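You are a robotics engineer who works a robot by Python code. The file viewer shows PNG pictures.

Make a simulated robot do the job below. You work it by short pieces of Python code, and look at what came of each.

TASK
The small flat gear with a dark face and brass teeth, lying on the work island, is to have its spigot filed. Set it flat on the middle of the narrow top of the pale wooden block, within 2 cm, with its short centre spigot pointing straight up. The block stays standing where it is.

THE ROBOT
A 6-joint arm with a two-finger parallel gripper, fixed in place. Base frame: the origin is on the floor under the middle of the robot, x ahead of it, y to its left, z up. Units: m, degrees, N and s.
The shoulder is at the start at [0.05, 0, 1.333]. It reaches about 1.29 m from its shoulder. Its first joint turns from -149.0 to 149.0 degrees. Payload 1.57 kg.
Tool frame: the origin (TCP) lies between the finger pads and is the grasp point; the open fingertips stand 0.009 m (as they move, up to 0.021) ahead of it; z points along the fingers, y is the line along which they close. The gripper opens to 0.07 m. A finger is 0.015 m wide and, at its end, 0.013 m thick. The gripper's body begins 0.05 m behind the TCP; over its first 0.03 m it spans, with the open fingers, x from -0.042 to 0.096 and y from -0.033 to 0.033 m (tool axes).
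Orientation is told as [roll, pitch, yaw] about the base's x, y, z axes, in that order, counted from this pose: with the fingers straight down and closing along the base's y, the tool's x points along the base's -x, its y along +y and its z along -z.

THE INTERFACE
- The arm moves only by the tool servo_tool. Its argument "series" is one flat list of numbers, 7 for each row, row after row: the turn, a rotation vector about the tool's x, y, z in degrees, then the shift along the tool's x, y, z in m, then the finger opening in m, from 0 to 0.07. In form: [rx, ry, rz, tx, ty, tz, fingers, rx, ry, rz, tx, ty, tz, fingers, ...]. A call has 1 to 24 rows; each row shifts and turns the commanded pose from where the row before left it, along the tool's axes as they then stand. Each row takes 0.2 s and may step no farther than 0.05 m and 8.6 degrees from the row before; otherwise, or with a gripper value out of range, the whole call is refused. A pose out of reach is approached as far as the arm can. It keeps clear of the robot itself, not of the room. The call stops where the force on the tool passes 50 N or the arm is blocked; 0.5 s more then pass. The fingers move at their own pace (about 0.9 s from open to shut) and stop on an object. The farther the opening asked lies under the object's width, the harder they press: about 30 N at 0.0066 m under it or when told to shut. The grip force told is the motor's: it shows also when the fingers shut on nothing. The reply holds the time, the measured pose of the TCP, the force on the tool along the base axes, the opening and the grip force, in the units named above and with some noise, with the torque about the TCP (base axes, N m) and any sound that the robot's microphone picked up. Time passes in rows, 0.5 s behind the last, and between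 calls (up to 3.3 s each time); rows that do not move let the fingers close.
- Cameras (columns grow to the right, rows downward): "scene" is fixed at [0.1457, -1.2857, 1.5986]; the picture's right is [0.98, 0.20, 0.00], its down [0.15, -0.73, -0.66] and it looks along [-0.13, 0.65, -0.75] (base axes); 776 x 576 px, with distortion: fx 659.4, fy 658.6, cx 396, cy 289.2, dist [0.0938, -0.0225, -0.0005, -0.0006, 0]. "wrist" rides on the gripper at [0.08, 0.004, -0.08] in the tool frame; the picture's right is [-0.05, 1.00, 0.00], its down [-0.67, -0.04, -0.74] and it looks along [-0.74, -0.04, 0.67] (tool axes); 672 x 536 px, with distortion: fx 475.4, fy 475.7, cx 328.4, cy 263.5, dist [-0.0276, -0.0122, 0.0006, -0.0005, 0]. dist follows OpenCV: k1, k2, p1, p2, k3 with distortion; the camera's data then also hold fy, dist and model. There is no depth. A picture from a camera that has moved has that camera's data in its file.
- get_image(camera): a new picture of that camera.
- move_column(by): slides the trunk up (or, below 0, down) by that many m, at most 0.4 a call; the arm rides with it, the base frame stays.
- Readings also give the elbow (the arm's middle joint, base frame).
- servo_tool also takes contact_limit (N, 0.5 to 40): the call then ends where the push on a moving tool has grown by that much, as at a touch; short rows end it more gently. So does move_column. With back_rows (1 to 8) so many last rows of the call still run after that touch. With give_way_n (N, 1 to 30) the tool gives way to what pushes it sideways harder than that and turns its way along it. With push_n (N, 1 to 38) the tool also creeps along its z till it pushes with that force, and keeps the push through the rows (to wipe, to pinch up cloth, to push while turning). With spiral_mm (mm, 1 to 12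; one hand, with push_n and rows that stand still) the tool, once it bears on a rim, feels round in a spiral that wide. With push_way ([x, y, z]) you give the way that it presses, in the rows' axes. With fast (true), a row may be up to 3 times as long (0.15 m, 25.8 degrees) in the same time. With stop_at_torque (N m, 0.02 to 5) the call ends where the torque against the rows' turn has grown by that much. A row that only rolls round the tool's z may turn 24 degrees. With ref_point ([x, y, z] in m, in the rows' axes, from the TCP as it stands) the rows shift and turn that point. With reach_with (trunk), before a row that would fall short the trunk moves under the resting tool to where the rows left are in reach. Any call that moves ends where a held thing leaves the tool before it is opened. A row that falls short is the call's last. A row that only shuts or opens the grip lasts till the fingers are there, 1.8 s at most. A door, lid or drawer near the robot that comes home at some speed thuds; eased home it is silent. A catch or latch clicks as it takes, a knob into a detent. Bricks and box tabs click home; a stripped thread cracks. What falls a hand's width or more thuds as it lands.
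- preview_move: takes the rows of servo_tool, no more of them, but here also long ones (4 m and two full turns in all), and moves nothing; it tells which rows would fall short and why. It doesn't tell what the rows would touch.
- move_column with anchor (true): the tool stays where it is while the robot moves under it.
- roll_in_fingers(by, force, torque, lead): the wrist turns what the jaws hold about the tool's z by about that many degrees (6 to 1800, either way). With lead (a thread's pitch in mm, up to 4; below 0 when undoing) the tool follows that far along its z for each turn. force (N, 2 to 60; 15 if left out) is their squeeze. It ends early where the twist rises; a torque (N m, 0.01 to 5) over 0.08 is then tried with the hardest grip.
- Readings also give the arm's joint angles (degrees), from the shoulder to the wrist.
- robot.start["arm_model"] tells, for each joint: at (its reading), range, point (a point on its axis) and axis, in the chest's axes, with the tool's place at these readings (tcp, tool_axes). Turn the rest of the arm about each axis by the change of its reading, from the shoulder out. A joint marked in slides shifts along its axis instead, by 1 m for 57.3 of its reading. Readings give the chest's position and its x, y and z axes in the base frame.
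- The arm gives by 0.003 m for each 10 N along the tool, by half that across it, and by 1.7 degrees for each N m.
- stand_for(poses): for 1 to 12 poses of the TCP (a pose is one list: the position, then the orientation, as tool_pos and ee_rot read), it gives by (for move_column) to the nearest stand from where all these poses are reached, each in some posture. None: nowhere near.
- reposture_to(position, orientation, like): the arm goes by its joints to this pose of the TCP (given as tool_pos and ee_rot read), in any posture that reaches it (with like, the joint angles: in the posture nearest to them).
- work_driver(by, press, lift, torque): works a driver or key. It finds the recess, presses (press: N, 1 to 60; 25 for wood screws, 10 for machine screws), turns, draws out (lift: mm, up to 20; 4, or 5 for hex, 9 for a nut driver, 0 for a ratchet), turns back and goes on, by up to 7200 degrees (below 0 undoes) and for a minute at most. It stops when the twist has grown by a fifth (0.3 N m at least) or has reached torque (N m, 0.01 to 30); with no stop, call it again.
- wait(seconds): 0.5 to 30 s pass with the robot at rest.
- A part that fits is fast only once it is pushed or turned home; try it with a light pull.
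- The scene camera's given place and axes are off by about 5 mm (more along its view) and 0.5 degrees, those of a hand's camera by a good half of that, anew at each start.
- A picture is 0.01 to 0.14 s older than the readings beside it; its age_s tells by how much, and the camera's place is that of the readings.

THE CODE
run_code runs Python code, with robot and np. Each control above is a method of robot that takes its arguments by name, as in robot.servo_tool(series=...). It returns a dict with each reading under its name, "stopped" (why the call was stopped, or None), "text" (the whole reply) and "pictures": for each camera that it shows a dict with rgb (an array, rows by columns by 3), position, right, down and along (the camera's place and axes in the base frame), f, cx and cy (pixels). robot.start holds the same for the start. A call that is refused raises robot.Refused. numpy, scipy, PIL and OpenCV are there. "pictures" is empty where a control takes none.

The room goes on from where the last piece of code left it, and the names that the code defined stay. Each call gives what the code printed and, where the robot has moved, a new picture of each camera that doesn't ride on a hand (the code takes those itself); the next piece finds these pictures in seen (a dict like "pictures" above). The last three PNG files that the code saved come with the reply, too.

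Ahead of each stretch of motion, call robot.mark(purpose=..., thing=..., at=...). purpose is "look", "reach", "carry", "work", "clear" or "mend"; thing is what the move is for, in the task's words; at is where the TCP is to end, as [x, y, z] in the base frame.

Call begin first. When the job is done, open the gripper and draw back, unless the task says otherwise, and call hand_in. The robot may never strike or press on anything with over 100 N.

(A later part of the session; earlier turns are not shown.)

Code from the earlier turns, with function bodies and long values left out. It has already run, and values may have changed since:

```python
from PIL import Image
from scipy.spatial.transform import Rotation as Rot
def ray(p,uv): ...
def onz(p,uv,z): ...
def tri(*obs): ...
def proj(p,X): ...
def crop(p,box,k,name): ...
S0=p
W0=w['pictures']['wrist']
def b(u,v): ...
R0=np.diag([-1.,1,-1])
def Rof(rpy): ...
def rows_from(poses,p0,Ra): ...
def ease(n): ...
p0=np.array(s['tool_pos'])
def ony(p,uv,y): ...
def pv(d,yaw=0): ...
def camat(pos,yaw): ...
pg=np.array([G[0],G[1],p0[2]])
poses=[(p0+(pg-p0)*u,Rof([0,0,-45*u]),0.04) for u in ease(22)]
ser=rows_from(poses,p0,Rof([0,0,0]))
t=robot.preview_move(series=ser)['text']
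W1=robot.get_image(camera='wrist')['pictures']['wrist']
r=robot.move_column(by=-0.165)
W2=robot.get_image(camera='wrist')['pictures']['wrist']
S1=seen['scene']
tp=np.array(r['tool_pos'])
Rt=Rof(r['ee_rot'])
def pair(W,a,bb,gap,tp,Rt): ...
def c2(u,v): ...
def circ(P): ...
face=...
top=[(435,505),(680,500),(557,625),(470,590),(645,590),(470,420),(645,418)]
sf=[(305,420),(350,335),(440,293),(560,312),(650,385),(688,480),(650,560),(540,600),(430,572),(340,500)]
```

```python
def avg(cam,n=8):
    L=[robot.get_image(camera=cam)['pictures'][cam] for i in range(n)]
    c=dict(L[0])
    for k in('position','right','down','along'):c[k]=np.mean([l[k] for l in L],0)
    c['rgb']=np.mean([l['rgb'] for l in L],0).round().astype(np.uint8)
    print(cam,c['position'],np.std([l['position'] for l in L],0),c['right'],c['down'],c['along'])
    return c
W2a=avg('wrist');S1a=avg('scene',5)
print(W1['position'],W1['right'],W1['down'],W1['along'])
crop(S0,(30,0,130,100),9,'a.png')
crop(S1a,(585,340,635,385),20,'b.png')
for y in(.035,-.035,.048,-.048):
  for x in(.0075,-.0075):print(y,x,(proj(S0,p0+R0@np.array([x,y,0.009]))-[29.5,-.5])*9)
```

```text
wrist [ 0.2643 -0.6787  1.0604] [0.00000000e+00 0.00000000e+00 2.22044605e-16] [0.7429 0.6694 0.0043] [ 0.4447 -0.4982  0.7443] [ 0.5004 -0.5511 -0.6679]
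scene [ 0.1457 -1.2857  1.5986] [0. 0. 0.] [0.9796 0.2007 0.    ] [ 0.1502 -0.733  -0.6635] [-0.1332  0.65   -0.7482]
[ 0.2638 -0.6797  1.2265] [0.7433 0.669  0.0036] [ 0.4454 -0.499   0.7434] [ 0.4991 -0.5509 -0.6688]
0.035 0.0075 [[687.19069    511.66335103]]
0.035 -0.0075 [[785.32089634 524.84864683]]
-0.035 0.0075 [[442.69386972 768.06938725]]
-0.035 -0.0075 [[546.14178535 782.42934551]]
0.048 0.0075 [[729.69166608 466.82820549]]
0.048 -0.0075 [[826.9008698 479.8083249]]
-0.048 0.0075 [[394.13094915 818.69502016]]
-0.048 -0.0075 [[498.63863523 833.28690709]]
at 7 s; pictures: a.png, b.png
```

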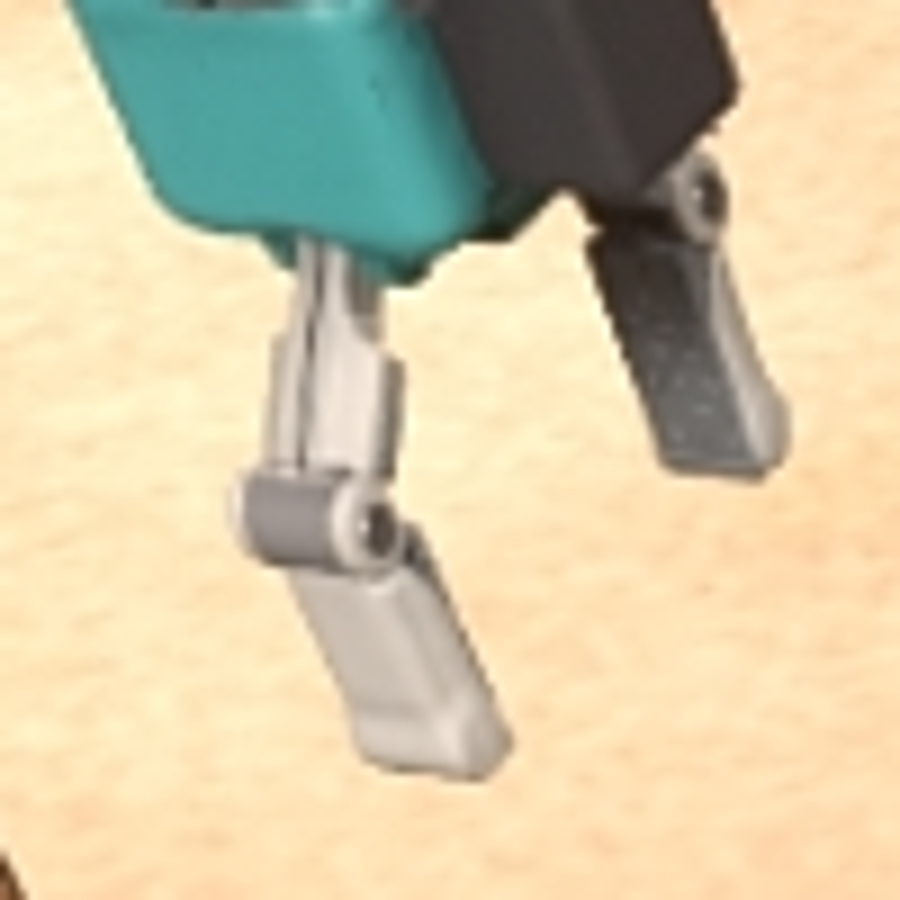

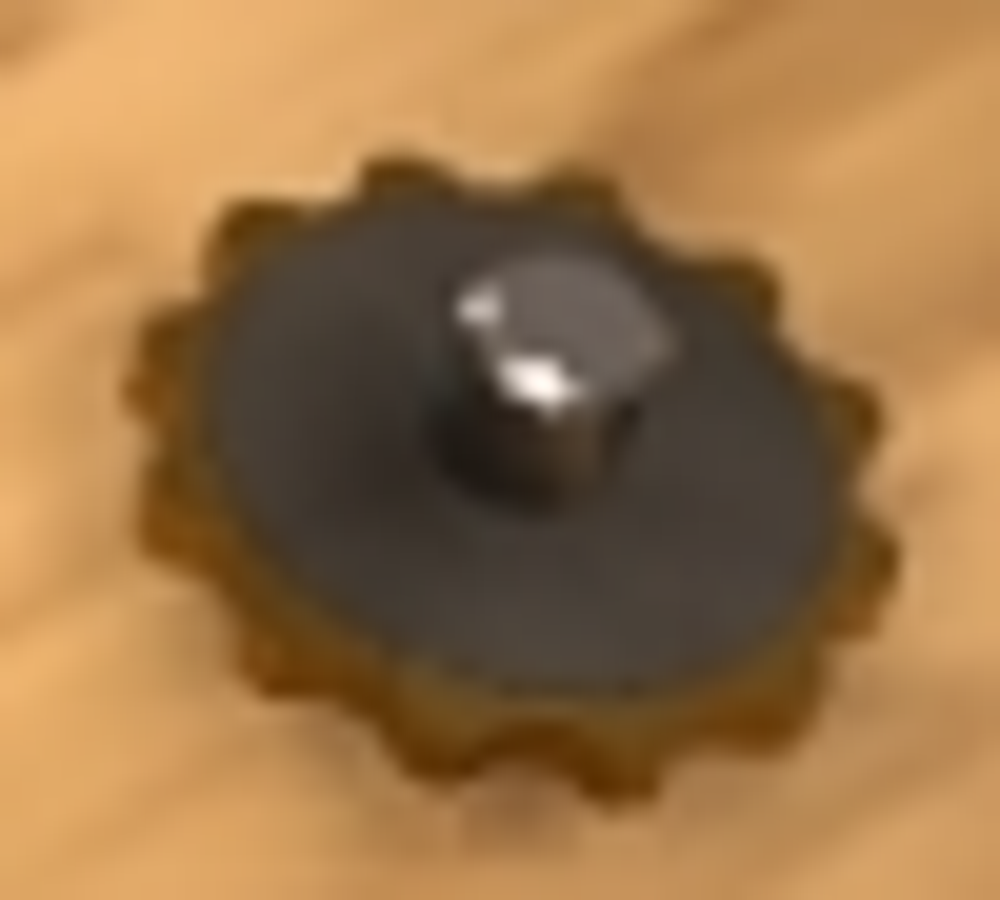

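```python
from scipy.optimize import least_squares
def adj(c,e,dp=np.zeros(3)):
    A=np.stack([c['right'],c['down'],c['along']],1)
    A2=A@Rot.from_rotvec(e[:3]).as_matrix()
    o=dict(c);o['position']=c['position']+A@e[3:6]+dp;o['right'],o['down'],o['along']=A2.T
    return o
cams={'S':S0,'W0':W0,'W1':W1,'W2':W2}
fc=proj(W2,[0.3161,-0.7372,0.888])[0];tc=proj(W2,[0.3156,-0.7368,0.902])[0]
obs={'face':{'S':(585+520/20-.5,340+445/20-.5),'W2':fc},
 'top':{'S':(585+565/20-.5,340+328/20-.5),'W2':tc},
 'cloth':{'S':(580,499),'W1':(132,108),'W2':(50,263),'W0':(470/4-.5,280+623/4-.5)},
 'lamp':{'W1':(292,244),'W2':(281,394)},
 'sp1':{'S':(524.5,406.3),'W0':(160+190/8-.5,370+335/8-.5)},
 'sp0':{'S':(521.3,420.3),'W0':(160+217/8-.5,370+185/8-.5)}}
del obs['cloth']['W0']
# tool-fixed points, given relative to the wrist camera's nominal place
def tcp_of(W,R): return W['position']-R@np.array([0.08,0.004,-0.08])
fix=[('W0',R0,(.0075,.0365,.009),(30+665/9-.5,470/9-.5)),('W0',R0,(-.0075,.0365,.009),(30+762/9-.5,480/9-.5)),
     ('W2',Rt,(.0075,.021,.018),(570+580/9-.5,280+290/9-.5)),('W2',Rt,(-.0075,.021,.018),(570+660/9-.5,280+360/9-.5))]
def bundle(extra=None):
    names=list(obs);wn=[k for k in cams if k!='S']
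    X0=np.concatenate([tri(*[(cams[c],uv) for c,uv in obs[n].items()])[0] for n in names])
    def un(x):
        dps={k:x[12+3*i:15+3*i] for i,k in enumerate(wn)}
        C={'S':adj(S0,x[:6])};C.update({k:adj(cams[k],x[6:12],dps[k]) for k in wn})
        P=dict(zip(names,x[12+3*len(wn):].reshape(-1,3)));return C,P,dps
    def f(x):
        C,P,dps=un(x)
        res=[x[:3]/0.006,x[3:6]/[.004,.004,.007],x[6:9]/0.0035,x[9:12]/0.002,x[12:12+3*len(wn)]/0.0007]
        for n in names:
            for c,uv in obs[n].items():res.append((proj(C[c],P[n])[0]-uv)/0.7)
        for k,R,q,uv in fix:res.append((proj(C['S'],tcp_of(cams[k],R)+dps[k]+R@np.array(q))[0]-uv)/1.0)
        res.append((P['face']-P['top'])[:2]/0.0003)
        if extra:res+=extra(C,P)
        return np.concatenate(res)
    o=least_squares(f,np.r_[np.zeros(12+3*len(wn)),X0],x_scale=0.001)
    C,P,dps=un(o.x);sd=np.sqrt(np.diag(np.linalg.inv(o.jac.T@o.jac)))
    print('cost',o.cost,'scene',o.x[:6].round(4),'wrist',o.x[6:12].round(4))
    for i,n in enumerate(names):print(n,P[n].round(4),sd[12+3*len(wn)+3*i:][:3].round(4))
    return C,P
C,P=bundle()
print(tcp_of(W2,Rt),tcp_of(W1,Rt))
```

```text
cost 2.283357060582561 scene [-0.0021  0.0012  0.0047 -0.0008  0.0018  0.0031] wrist [-0.0006  0.0003  0.     -0.0001  0.0004  0.0019]
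face [ 0.3178 -0.7392  0.8844] [0.0011 0.0017 0.0024]
top [ 0.3177 -0.7392  0.8973] [0.0011 0.0017 0.0023]
cloth [ 0.2814 -0.9328  0.88  ] [0.0012 0.0015 0.0023]
lamp [ 0.4726 -0.9653  0.8842] [0.0021 0.003  0.0029]
sp1 [ 0.2108 -0.8485  0.9155] [0.0013 0.0021 0.003 ]
sp0 [ 0.2112 -0.8493  0.8846] [0.0013 0.0021 0.0031]
[ 0.31814327 -0.73780553  0.98025364] [ 0.31764327 -0.73880553  1.14635364]
at 7 s; pictures: none, as the robot has not moved
```

```python
robot.mark(purpose='reach',thing='small flat gear',at=[0.3178,-0.7393,0.908])
r=robot.move_column(by=-0.053);print(r['text'])
W3=robot.get_image(camera='wrist')['pictures']['wrist'];Image.fromarray(W3['rgb']).save('a.png')
crop(W3,(220,30,440,230),5,'b.png')
print(tcp_of(W3,Rt))
```

```text
t: 8.0
tool_pos: [0.3173, -0.7406, 0.9282]
ee_rot: [0.1, 0.1, -44.9]
force: [0.8, 0.1, 0.6]
ft_torque: [0.02, -0.01, -0.04]
finger_gap: 0.0394
gripper_force: 0.1
joint angles: [70.1, 0.0, 8.4, 9.2, 0.2, -90.2, -25.2]
elbow: [0.2829, -0.6477, 1.1116]
trunk travel left (down, up): [-0.61, 0.36]
chest position: [0.0004, -0.0012, 1.1138]
chest axes: [[1.0, -0.0001, -0.0001], [0.0001, 1.0, 0.0001], [0.0001, -0.0001, 1.0]]
[ 0.31674327 -0.73800553  0.92985364]
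at 8 s; pictures: scene, a.png, b.png
```

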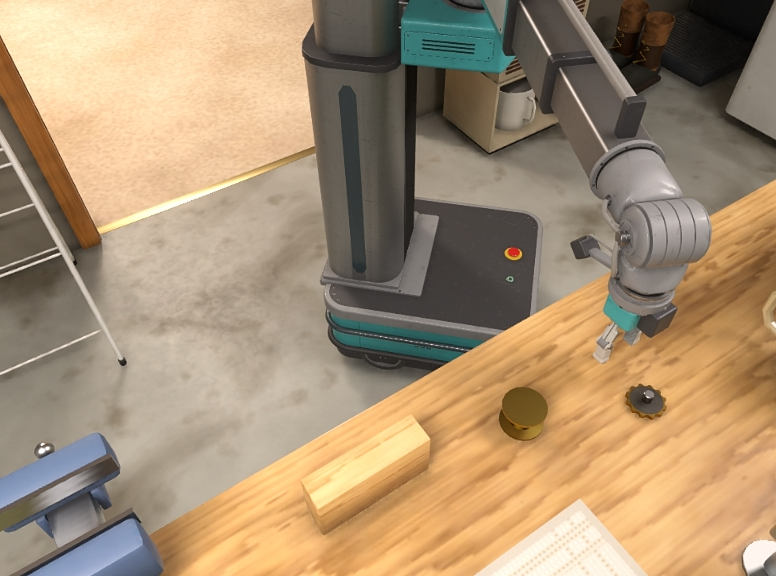

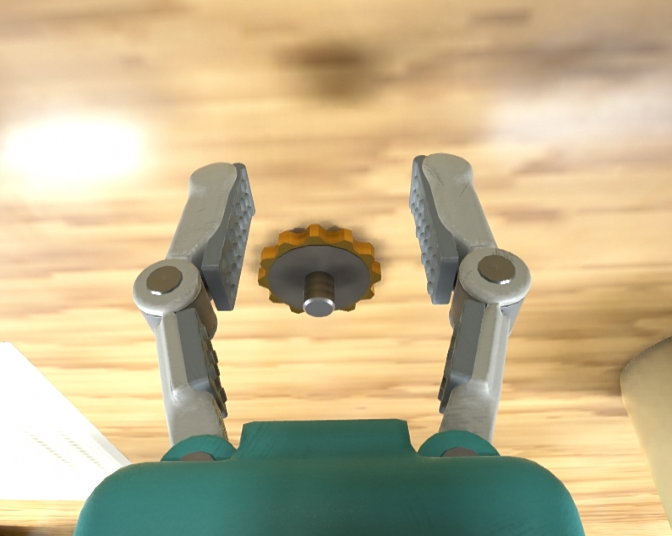

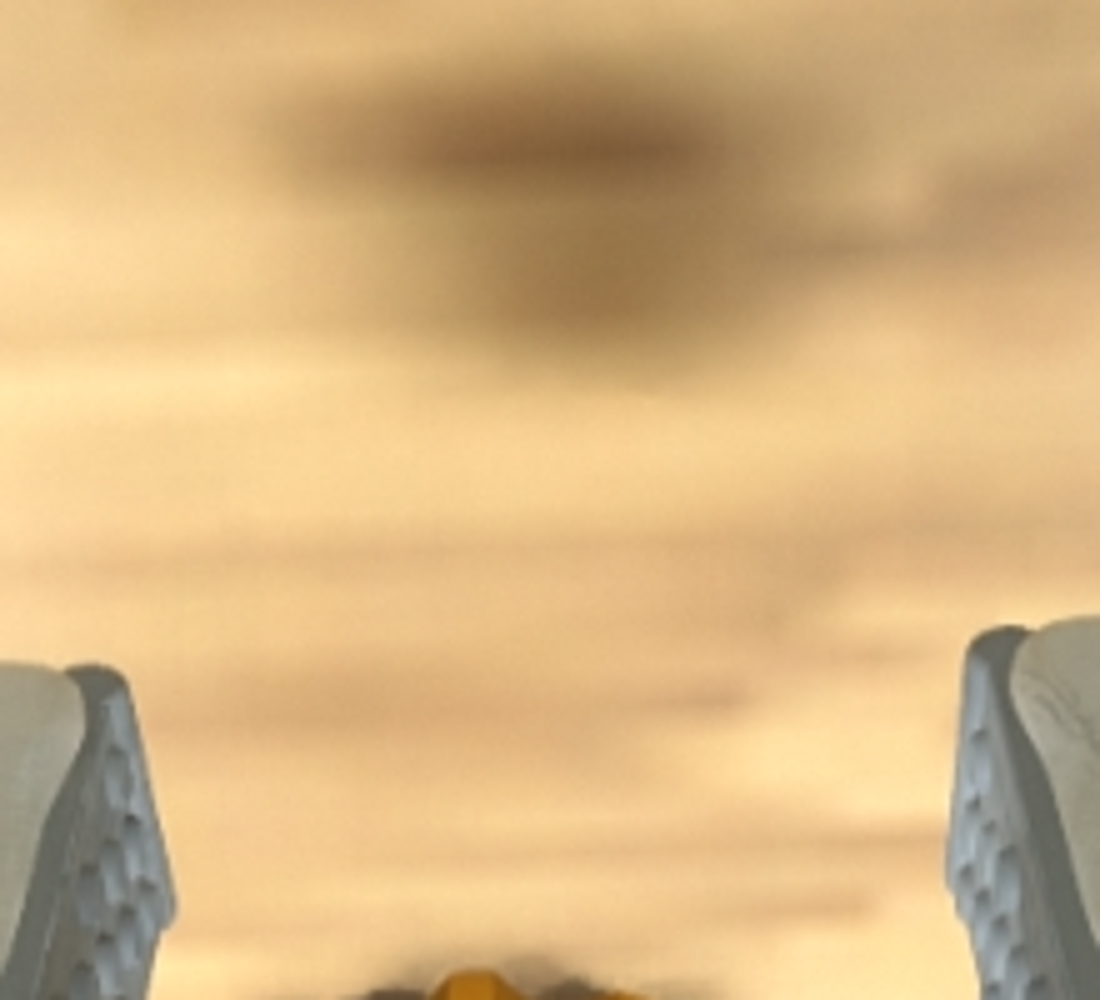

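```python
S2=seen['scene']
r=robot.wait(seconds=1.0);print(r['text'])
W3b=robot.get_image(camera='wrist')['pictures']['wrist']
S2b=robot.get_image(camera='scene')['pictures']['scene']
crop(W3,(245,210,395,330),7,'a.png');crop(W3b,(245,210,395,330),7,'b.png');crop(S2b,(575,310,685,430),9,'c.png')
print(tcp_of(W3b,Rt))
```

```text
t: 9.1
tool_pos: [0.318, -0.7399, 0.9298]
ee_rot: [0.1, 0.1, -44.9]
force: [0.6, 0.5, -0.2]
mean force: [-0.27, 0.02, 0.07]
ft_torque: [-0.02, 0.01, 0.03]
finger_gap: 0.0394
gripper_force: 0.1
joint angles: [70.1, 0.0, 8.4, 9.2, 0.1, -90.2, -25.2]
elbow: [0.2845, -0.6468, 1.1157]
trunk travel left (down, up): [-0.61, 0.36]
chest position: [-0.0006, -0.0002, 1.1136]
chest axes: [[1.0, -0.0001, 0.0], [0.0001, 1.0, 0.0], [0.0, 0.0, 1.0]]
[ 0.31674327 -0.73810553  0.93015364]
at 9 s; pictures: scene, a.png, b.png, c.png
```

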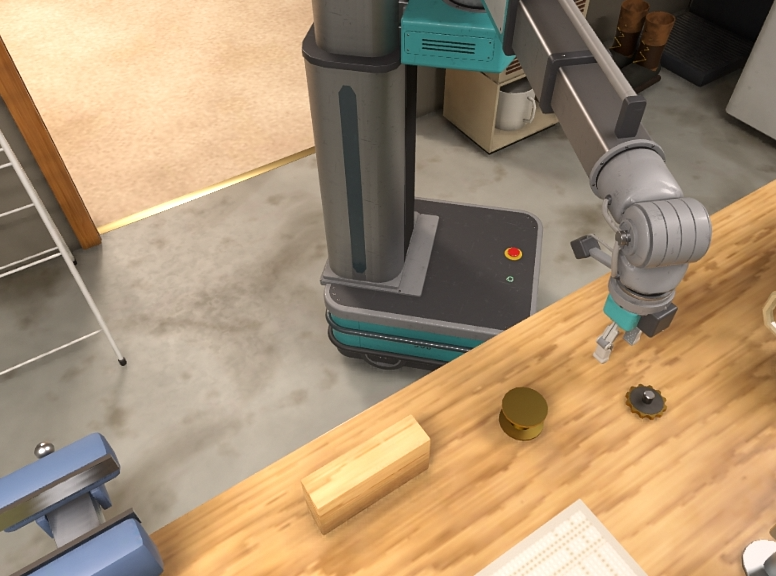

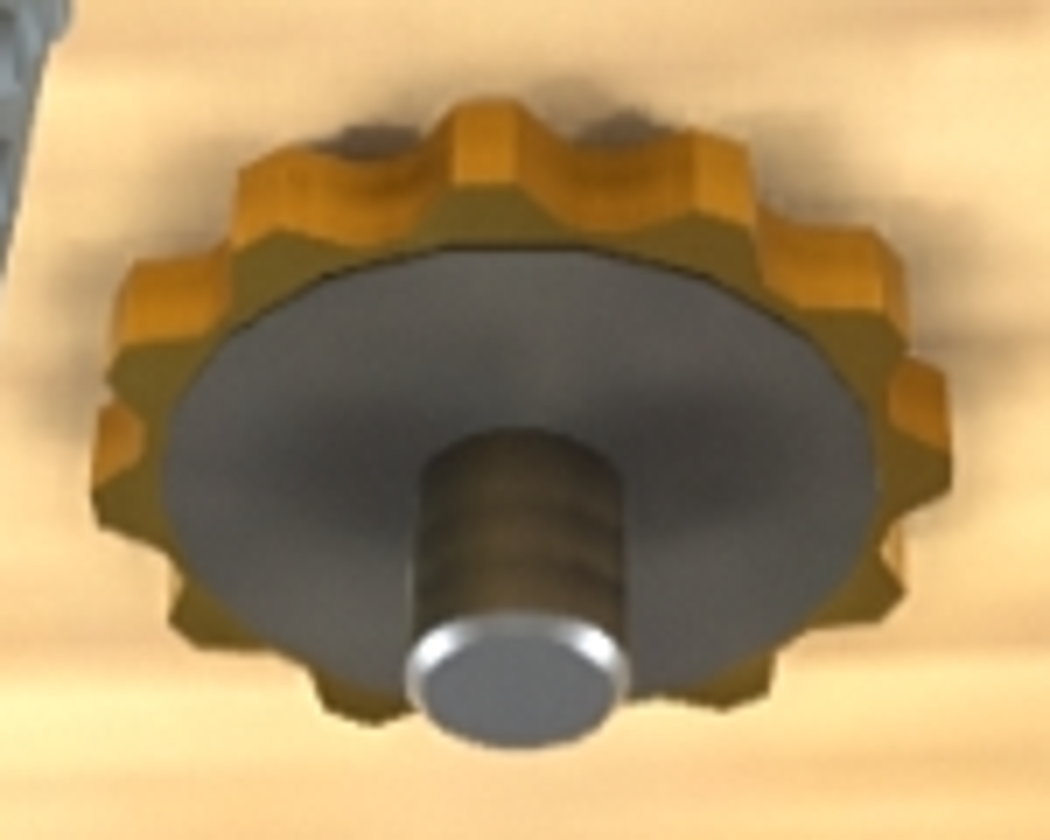

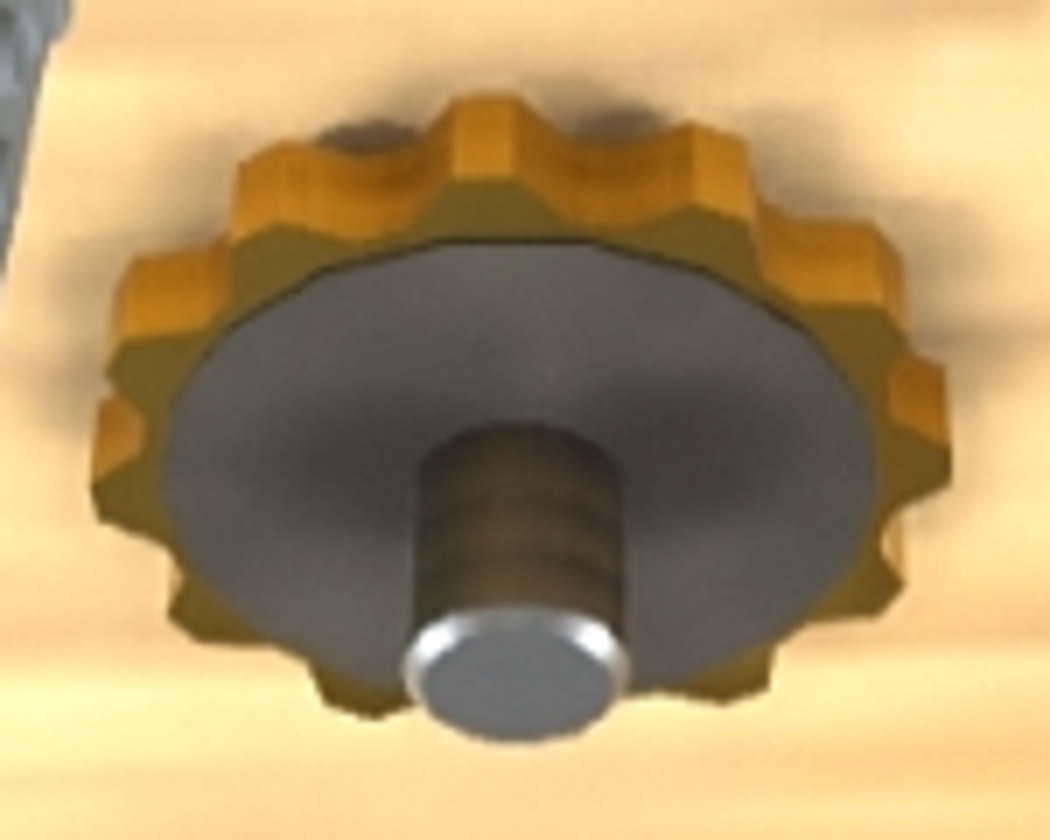

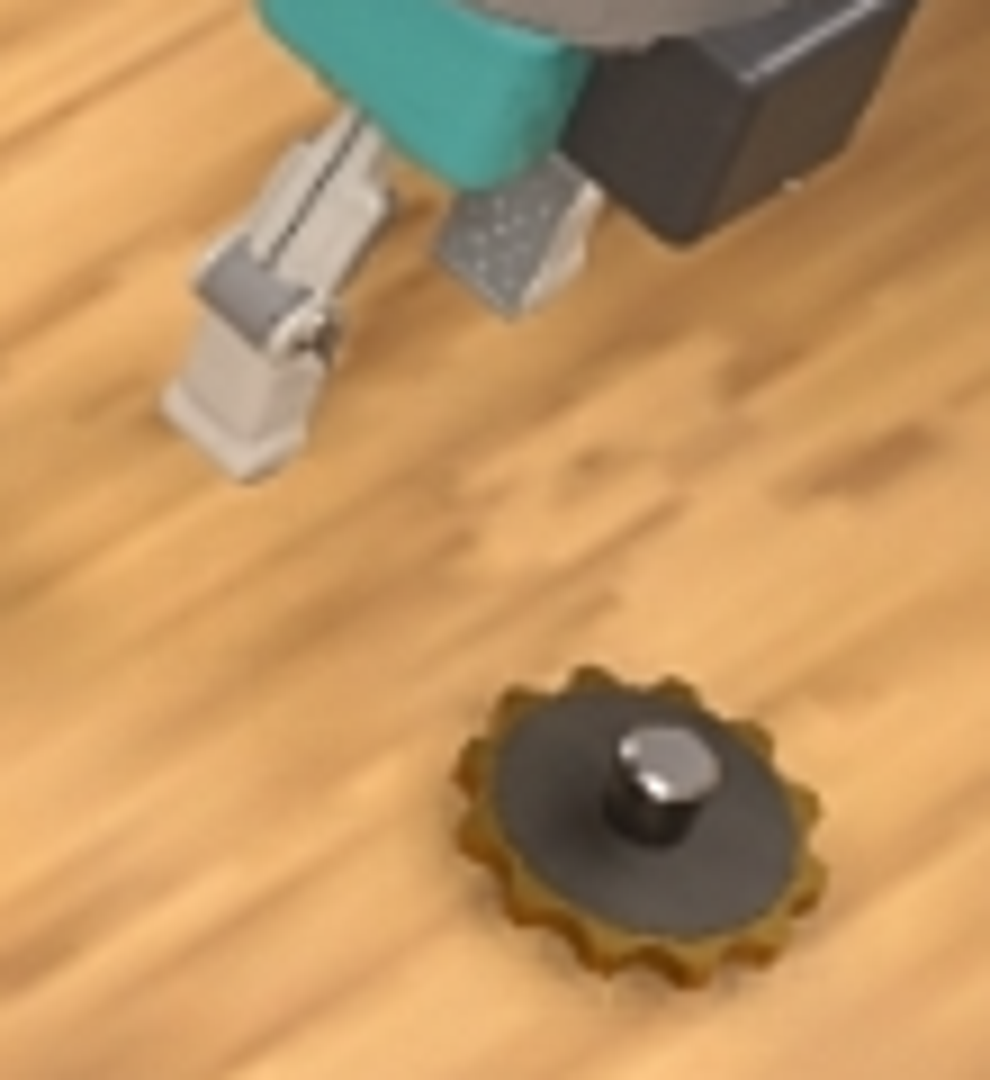

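```python
def c3(u,v):return(245+u/7-.5,210+v/7-.5)
face3=[(163,470),(180,390),(235,325),(325,272),(440,245),(570,243),(700,275),(800,328),(860,400),(877,480),(850,565),(790,630),(710,675),(320,658),(240,615),(185,545)]
top3=[(405,668),(631,672),(518,741),(518,607),(440,718),(596,720),(440,622),(596,624)]
for z in(0.882,0.885,0.888,0.891):print('face',z,circ([onz(W3b,c3(*q),z) for q in face3]),circ([onz(W2,c2(*q),z) for q in face]))
for z in(0.896,0.899,0.902):print('top',z,circ([onz(W3b,c3(*q),z) for q in top3]))
def cen(W,pts,z):
    Pp=np.array([onz(W,q,z) for q in pts])[:,:2];k=np.linalg.lstsq(np.c_[2*Pp,np.ones(len(Pp))],(Pp**2).sum(1),rcond=None)[0]
    return proj(W,[k[0],k[1],z])[0],2*np.sqrt(k[2]+k[0]**2+k[1]**2)
cams['W3']=W3b
F3=[c3(*q) for q in face3];F2=[c2(*q) for q in face]
obs['face2']={'W3':cen(W3b,F3,0.885)[0],'S':(575+645/9-.5,310+812/9-.5)}
obs['top2']={'W3':cen(W3b,[c3(*q) for q in top3],0.898)[0],'S':(575+668/9-.5,310+763/9-.5)}
fix+=[('W3',Rt,(.0075,.021,.018),(575+435/9-.5,310+253/9-.5)),('W3',Rt,(-.0075,.021,.018),(575+511/9-.5,310+320/9-.5))]
def extra(C,P):
    return [(P['face2']-P['top2'])[:2]/0.0003,[(P['face2'][2]-P['face'][2])/0.0002,(P['top2'][2]-P['top'][2])/0.0003,
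      (cen(C['W3'],F3,P['face2'][2])[1]-cen(C['W2'],F2,P['face'][2])[1])/0.0003]]
C,P=bundle(extra)
print(cen(C['W3'],F3,P['face2'][2])[1])
# thickness
a=onz(C['W3'],c3(483,180),P['face2'][2]-0.0003)
for th in(.004,.005,.006,.007):print(th,(proj(C['W3'],a-[0,0,th])-[244.5,209.5])*7)
print('mug',[onz(C['W1'],uv,0.88).round(3) for uv in[(517,140),(560,92)]])
```

```text
face 0.882 (array([ 0.3631, -0.7955]), np.float64(0.0431)) (array([ 0.3179, -0.7392]), np.float64(0.0418))
face 0.885 (array([ 0.3607, -0.7928]), np.float64(0.0421)) (array([ 0.317 , -0.7382]), np.float64(0.0411))
face 0.888 (array([ 0.3584, -0.7901]), np.float64(0.0411)) (array([ 0.3161, -0.7372]), np.float64(0.0404))
face 0.891 (array([ 0.3561, -0.7873]), np.float64(0.0401)) (array([ 0.3152, -0.7361]), np.float64(0.0397))
top 0.896 (array([ 0.3628, -0.7953]), np.float64(0.0128))
top 0.899 (array([ 0.3602, -0.7922]), np.float64(0.0125))
top 0.902 (array([ 0.3576, -0.7892]), np.float64(0.0121))
cost 5.5057159997071095 scene [-0.0016  0.0008  0.0042 -0.0004  0.0019  0.0033] wrist [-0.001   0.0006 -0.0009 -0.0011  0.0004  0.0038]
face [ 0.3169 -0.7402  0.8874] [0.0009 0.0016 0.0019]
top [ 0.3169 -0.7402  0.9001] [0.0009 0.0016 0.0019]
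cloth [ 0.2817 -0.9328  0.881 ] [0.001  0.0014 0.0022]
lamp [ 0.4717 -0.9655  0.8849] [0.002  0.0029 0.0028]
sp1 [ 0.2108 -0.8482  0.9156] [0.0012 0.002  0.0029]
sp0 [ 0.2112 -0.849   0.8848] [0.0012 0.002  0.003 ]
face2 [ 0.3581 -0.7908  0.8874] [0.001  0.0015 0.0019]
top2 [ 0.3581 -0.7909  0.9002] [0.001  0.0015 0.0019]
0.040351140609604125
0.004 [[484.33722939 125.23647257]]
0.005 [[484.69839509 111.82589639]]
0.006 [[485.05680837  98.51928194]]
0.007 [[485.41249977  85.31546105]]
mug [array([ 0.537, -0.744,  0.88 ]), array([ 0.523, -0.697,  0.88 ])]
at 9 s; pictures: none, as the robot has not moved
```

```python
Rt=Rof([0,0,-45])
def level(d,n,gap):
    d=np.array([d[0],d[1],0.]);return rows_from([(d*u,Rt,gap) for u in ease(n)],np.zeros(3),Rt)
robot.mark(purpose='reach',thing='small flat gear',at=[0.358,-0.7908,0.911])
r=robot.servo_tool(series=level([0.0405,-0.0512],5,0.03));print(r['text'])
W4=robot.get_image(camera='wrist')['pictures']['wrist'];Image.fromarray(W4['rgb']).save('a.png')
crop(W4,(220,20,440,230),5,'b.png')
print(tcp_of(W4,Rt))
```

```text
t: 10.6
tool_pos: [0.3583, -0.7901, 0.9278]
ee_rot: [0.1, 0.1, -44.9]
force: [0.1, -0.5, -0.1]
ft_torque: [-0.02, 0.02, -0.01]
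finger_gap: 0.0297
gripper_force: 0.1
joint angles: [68.7, 0.0, 10.2, 10.9, 0.1, -90.2, -23.8]
elbow: [0.322, -0.6993, 1.1155]
joints allow a turn about the tool's z of: [190.0, -140.0]
trunk travel left (down, up): [-0.61, 0.36]
chest position: [-0.0007, -0.0001, 1.1136]
chest axes: [[1.0, -0.0001, 0.0001], [0.0001, 1.0, 0.0], [-0.0001, 0.0, 1.0]]
[ 0.35774012 -0.78999697  0.9302    ]
at 11 s; pictures: scene, a.png, b.png
```

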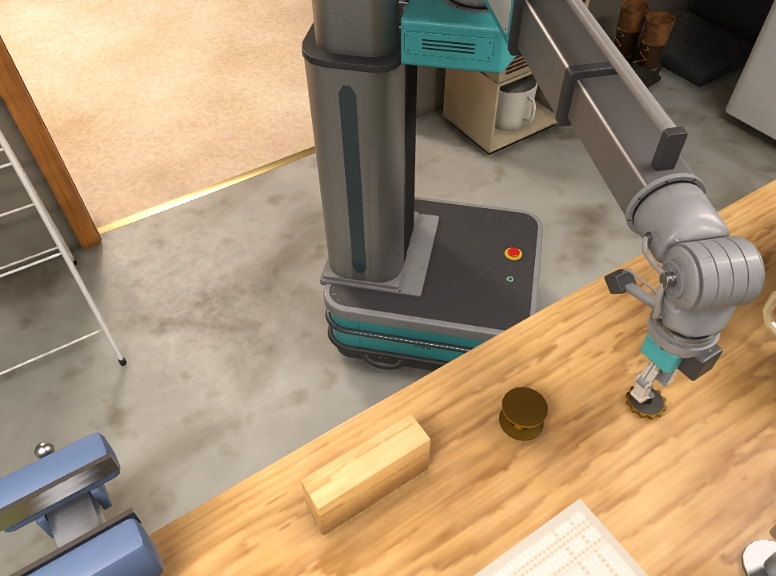

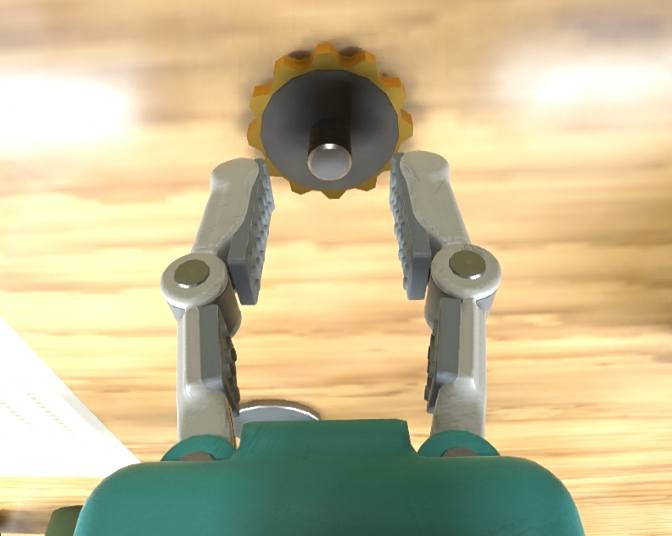

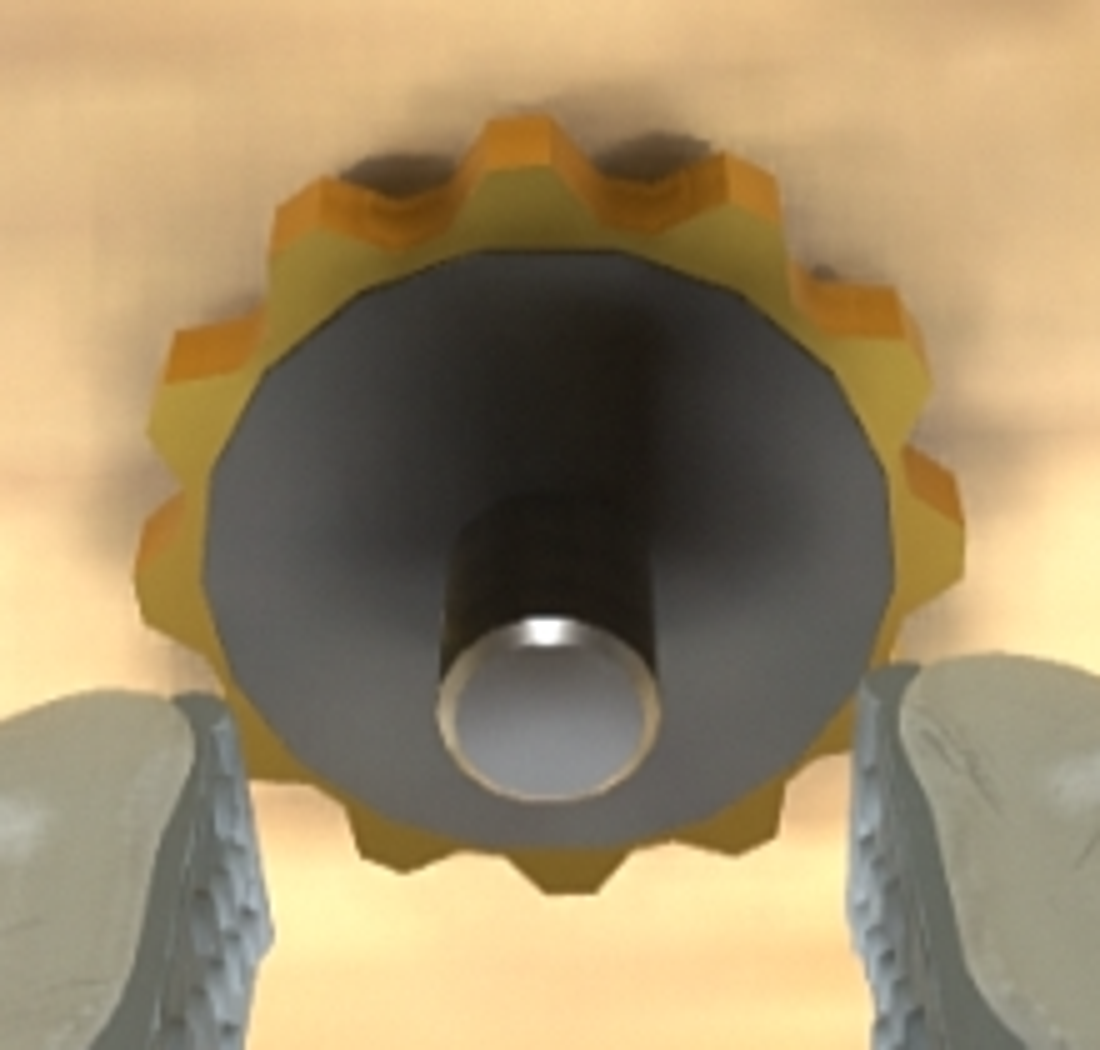

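```python
def c4(u,v):return(220+u/5-.5,20+v/5-.5)
F4=[c4(*q) for q in[(205,580),(212,475),(268,372),(360,295),(480,253),(620,253),(740,293),(835,372),(887,475),(894,580),(862,680),(790,775),(680,835),(550,849),(420,835),(310,775),(235,680)]]
T4=[c4(*q) for q in[(436,708),(662,708),(550,802),(548,616),(470,772),(630,772),(470,642),(628,642)]]
cams['W4']=W4
obs['face2']['W4']=cen(W4,F4,0.887)[0];obs['top2']['W4']=cen(W4,T4,0.9)[0]
def extra2(C,P):return extra(C,P)+[[(cen(C['W4'],F4,P['face2'][2])[1]-cen(C['W2'],F2,P['face'][2])[1])/0.0003]]
C,P=bundle(extra2);print(cen(C['W4'],F4,P['face2'][2])[1])
tp=tcp_of(W4,Rt)
print('face in tool',Rt.T@(P['face2']-tp),'top',Rt.T@(P['top2']-tp))
for gap in(0.0297,0.031,0.032):
    print(gap,pair(C['W4'],c4(228,705),c4(865,675),gap,tp,Rt),pair(C['W4'],c4(273,935),c4(847,908),gap,tp,Rt))
```

```text
cost 6.180108184366892 scene [-0.0016  0.0008  0.0041 -0.0003  0.0019  0.0034] wrist [-0.0013  0.0004 -0.001  -0.0012  0.0005  0.004 ]
face [ 0.3169 -0.7404  0.8879] [0.0009 0.0015 0.0019]
top [ 0.3169 -0.7404  0.9005] [0.0009 0.0015 0.0018]
cloth [ 0.2817 -0.9329  0.8814] [0.001  0.0014 0.0021]
lamp [ 0.4715 -0.9655  0.8853] [0.002  0.0029 0.0028]
sp1 [ 0.2109 -0.8483  0.9159] [0.0012 0.002  0.0029]
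sp0 [ 0.2113 -0.8491  0.8851] [0.0012 0.002  0.003 ]
face2 [ 0.358  -0.7909  0.8879] [0.0009 0.0014 0.0019]
top2 [ 0.3579 -0.791   0.9006] [0.0009 0.0014 0.0018]
0.04035014631357689
face in tool [-0.00083652 -0.00049515  0.04227226] top [-0.0008158  -0.00055332  0.02964347]
0.0297 [ 0.0112 -0.0003  0.0149] [-0.0042 -0.0003  0.0162]
0.031 [ 0.0083 -0.0004  0.0189] [-0.0077 -0.0004  0.0203]
0.032 [ 0.0061 -0.0005  0.022 ] [-0.0104 -0.0005  0.0234]
at 11 s; pictures: none, as the robot has not moved
```

```python
r=robot.move_column(by=-0.019,contact_limit=6);print(r['text'])
W5=robot.get_image(camera='wrist')['pictures']['wrist'];crop(W5,(200,40,460,280),4,'a.png')
e=proj(adj(W5,np.array([-0.0013,0.0004,-0.001,-0.0012,0.0005,0.004])),P['face2']+Rt@np.array([0.013,0,0]))[0].astype(int)
dark=W5['rgb'][e[1]-6:e[1]+6,e[0]-40:e[0]+40].mean();print(e,dark)
assert r['stopped'] is None and dark<100
r=robot.servo_tool(series=[0,0,0,0,0,0,0.0]);print(r['text'])
W6=robot.get_image(camera='wrist')['pictures']['wrist'];crop(W6,(200,40,460,280),4,'b.png')
```

```text
t: 12.3
tool_pos: [0.358, -0.7907, 0.9102]
ee_rot: [0.1, 0.1, -44.9]
force: [-0.2, -0.4, 0.1]
ft_torque: [0.02, 0.01, -0.03]
finger_gap: 0.0297
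gripper_force: 0.1
joint angles: [68.7, 0.0, 10.2, 10.9, 0.2, -90.2, -23.8]
elbow: [0.3227, -0.6988, 1.0974]
trunk travel left (down, up): [-0.591, 0.379]
chest position: [0.0005, 0.0007, 1.0957]
chest axes: [[1.0, -0.0001, 0.0], [0.0001, 1.0, 0.0001], [0.0, -0.0001, 1.0]]
[330 133] 21.979166666666668
t: 13.3
tool_pos: [0.3579, -0.7907, 0.9104]
ee_rot: [0.1, 0.1, -44.9]
force: [-0.6, -0.2, 0.8]
mean force: [-0.16, 0.07, 0.21]
ft_torque: [0.04, 0.0, -0.03]
finger_gap: 0.012
gripper_force: 29.7
joint angles: [68.7, 0.0, 10.2, 10.9, 0.2, -90.2, -23.8]
elbow: [0.3227, -0.6988, 1.0974]
joints allow a turn about the tool's z of: [190.0, -140.0]
trunk travel left (down, up): [-0.591, 0.379]
chest position: [0.0005, 0.0007, 1.0958]
chest axes: [[1.0, -0.0001, 0.0], [0.0001, 1.0, 0.0001], [0.0, -0.0001, 1.0]]
at 13 s; pictures: scene, a.png, b.png
```

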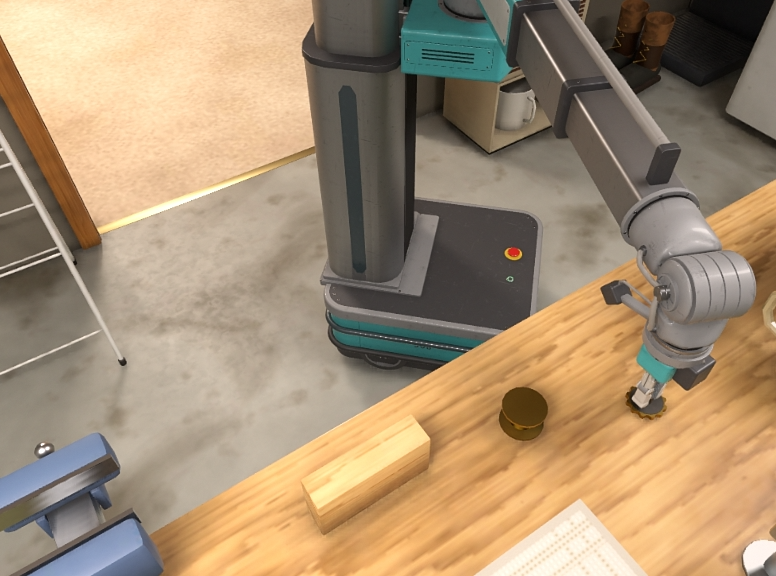

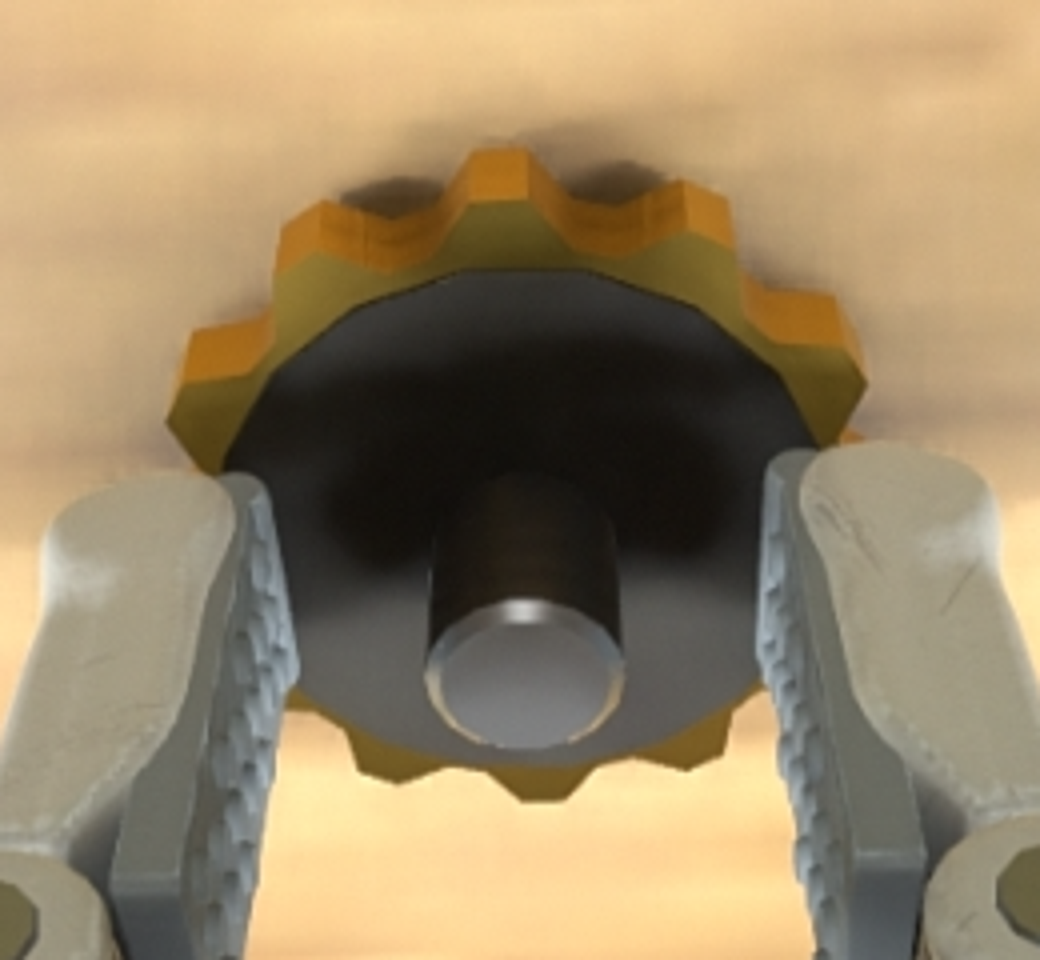

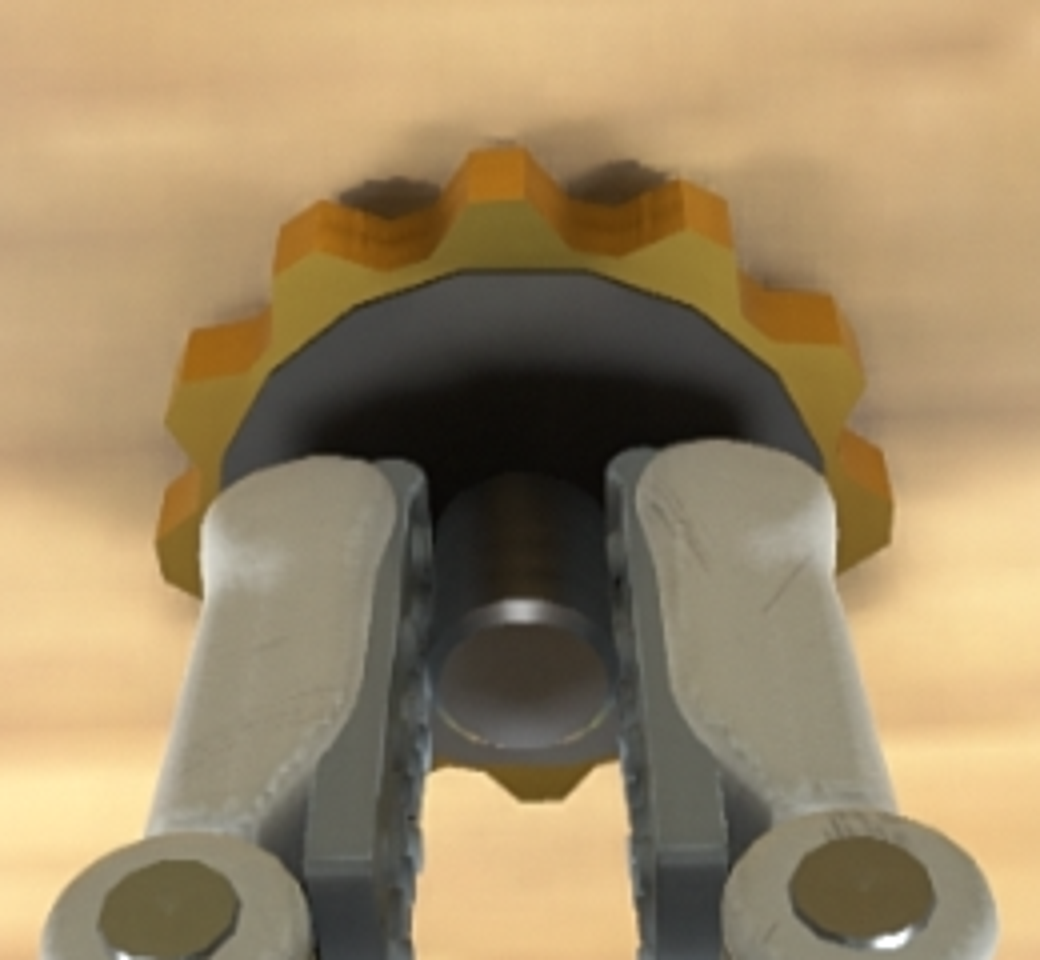

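```python
S3=avg('scene',4);crop(S3,(290,405,445,545),7,'a.png')
CS=C['S']
bot=[onz(CS,np.array(b(*uv))-.5,0.881).round(4) for uv in[(594,352),(177,620)]];print(bot)
for z in(0.94,0.944,0.948):
    cc=np.array([onz(CS,np.array(b(*uv))-.5,z) for uv in[(85,402),(527,140),(601,237),(162,545)]]);print(z,cc[:,:2].round(4).tolist(),cc.mean(0))
```

```text
scene [ 0.1457 -1.2857  1.5986] [0. 0. 0.] [0.9796 0.2007 0.    ] [ 0.1502 -0.733  -0.6635] [-0.1332  0.65   -0.7482]
[array([ 0.1103, -0.9303,  0.881 ]), array([ 0.0127, -1.0278,  0.881 ])]
0.94 [[-0.0154, -0.9992], [0.084, -0.9001], [0.1095, -0.9259], [0.0149, -1.0318]] [ 0.04825782 -0.96424061  0.94      ]
0.944 [[-0.0144, -1.0009], [0.0844, -0.9024], [0.1097, -0.9281], [0.0157, -1.0334]] [ 0.04885039 -0.96619951  0.944     ]
0.948 [[-0.0134, -1.0026], [0.0848, -0.9048], [0.1099, -0.9303], [0.0165, -1.0349]] [ 0.04944296 -0.9681584   0.948     ]
at 13 s; pictures: a.png
```

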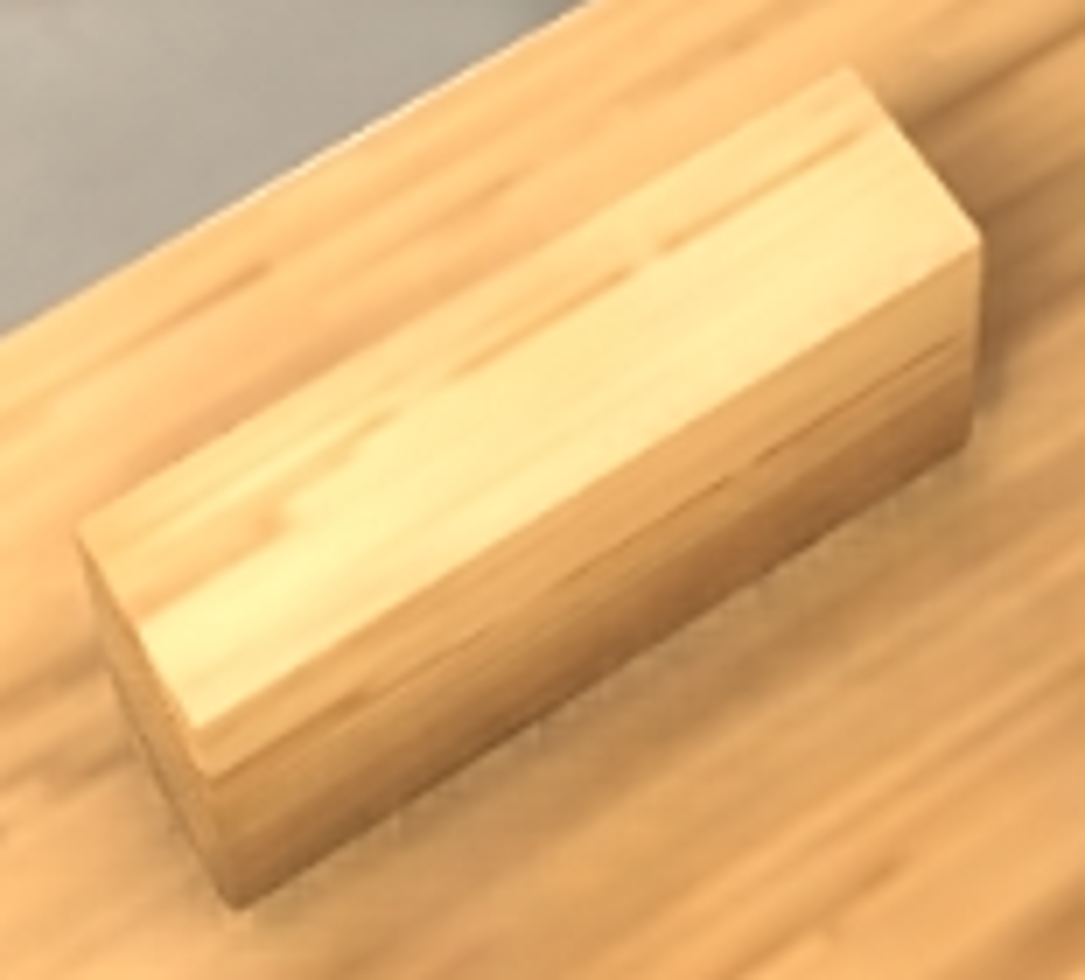

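```python
def cb(u,v):return np.array((290+u/7-.5,405+v/7-.5))
def box(x,zb=0.881):
    c=x[:2];a=np.array([np.cos(x[2]),np.sin(x[2])]);n=np.array([a[1],-a[0]])
    return {(i,j,k):np.r_[c+i*a*x[3]/2+j*n*x[4]/2,x[5] if k else zb] for i in(-1,1) for j in(-1,1) for k in(0,1)}
bo={(-1,-1,1):(77,527),(1,-1,1):(848,64),(1,1,1):(982,238),(-1,1,1):(198,730),(1,1,0):(970,440),(-1,1,0):(238,912)}
o=least_squares(lambda x:np.concatenate([proj(CS,box(x)[k])[0]-cb(*v) for k,v in bo.items()]),[0.05,-0.966,0.785,0.14,0.036,0.947])
B=o.x;print(B,o.fun.round(1))
assert abs(B[5]-0.947)<0.008
cur=np.array([0.358,-0.7908])
robot.mark(purpose='carry',thing='small flat gear',at=[float(B[0]),float(B[1]),float(B[5]+0.029)])
r=robot.move_column(by=0.095);print(r['text'])
W7=robot.get_image(camera='wrist')['pictures']['wrist'];crop(W7,(200,40,460,280),4,'a.png')
assert r['stopped'] is None and r['finger_gap']>0.009
ser=level(B[:2]-cur,14,0.0)
t=robot.preview_move(series=ser)['text'];print(t);assert t.startswith('every')
r=robot.servo_tool(series=ser);print(r['text'])
W8=robot.get_image(camera='wrist')['pictures']['wrist'];crop(W8,(0,0,672,400),2,'b.png')
```

```text
[ 0.04818364 -0.96617261  0.78917606  0.13869411  0.036916    0.94793108] [ 0.  -0.1 -0.   0.1  0.2  0.   0.1 -0.1 -0.2 -0.1 -0.2  0.2]
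t: 15.0
tool_pos: [0.3589, -0.7917, 1.0052]
ee_rot: [0.1, 0.1, -44.9]
force: [0.1, -0.3, -0.7]
ft_torque: [-0.04, 0.0, -0.02]
finger_gap: 0.012
gripper_force: 30.0
joint angles: [68.7, 0.0, 10.2, 11.0, 0.1, -90.2, -23.8]
elbow: [0.3203, -0.6984, 1.1904]
trunk travel left (down, up): [-0.686, 0.284]
chest position: [-0.0007, -0.0003, 1.1919]
chest axes: [[1.0, -0.0001, 0.0], [0.0001, 1.0, 0.0001], [0.0, -0.0001, 1.0]]
every row is in reach
t: 18.4
tool_pos: [0.0488, -0.9664, 1.0061]
ee_rot: [0.1, 0.1, -44.9]
force: [-0.4, -0.3, -0.1]
ft_torque: [0.01, 0.0, 0.01]
finger_gap: 0.012
gripper_force: 30.0
joint angles: [90.1, 0.0, 13.6, 14.3, 0.1, -90.2, -45.2]
elbow: [0.0473, -0.8661, 1.1896]
joints allow a turn about the tool's z of: [210.0, -120.0]
trunk travel left (down, up): [-0.686, 0.284]
chest position: [-0.0008, -0.0003, 1.192]
chest axes: [[1.0, 0.0, 0.0001], [0.0, 1.0, 0.0001], [-0.0001, -0.0001, 1.0]]
at 18 s; pictures: scene, a.png, b.png
```

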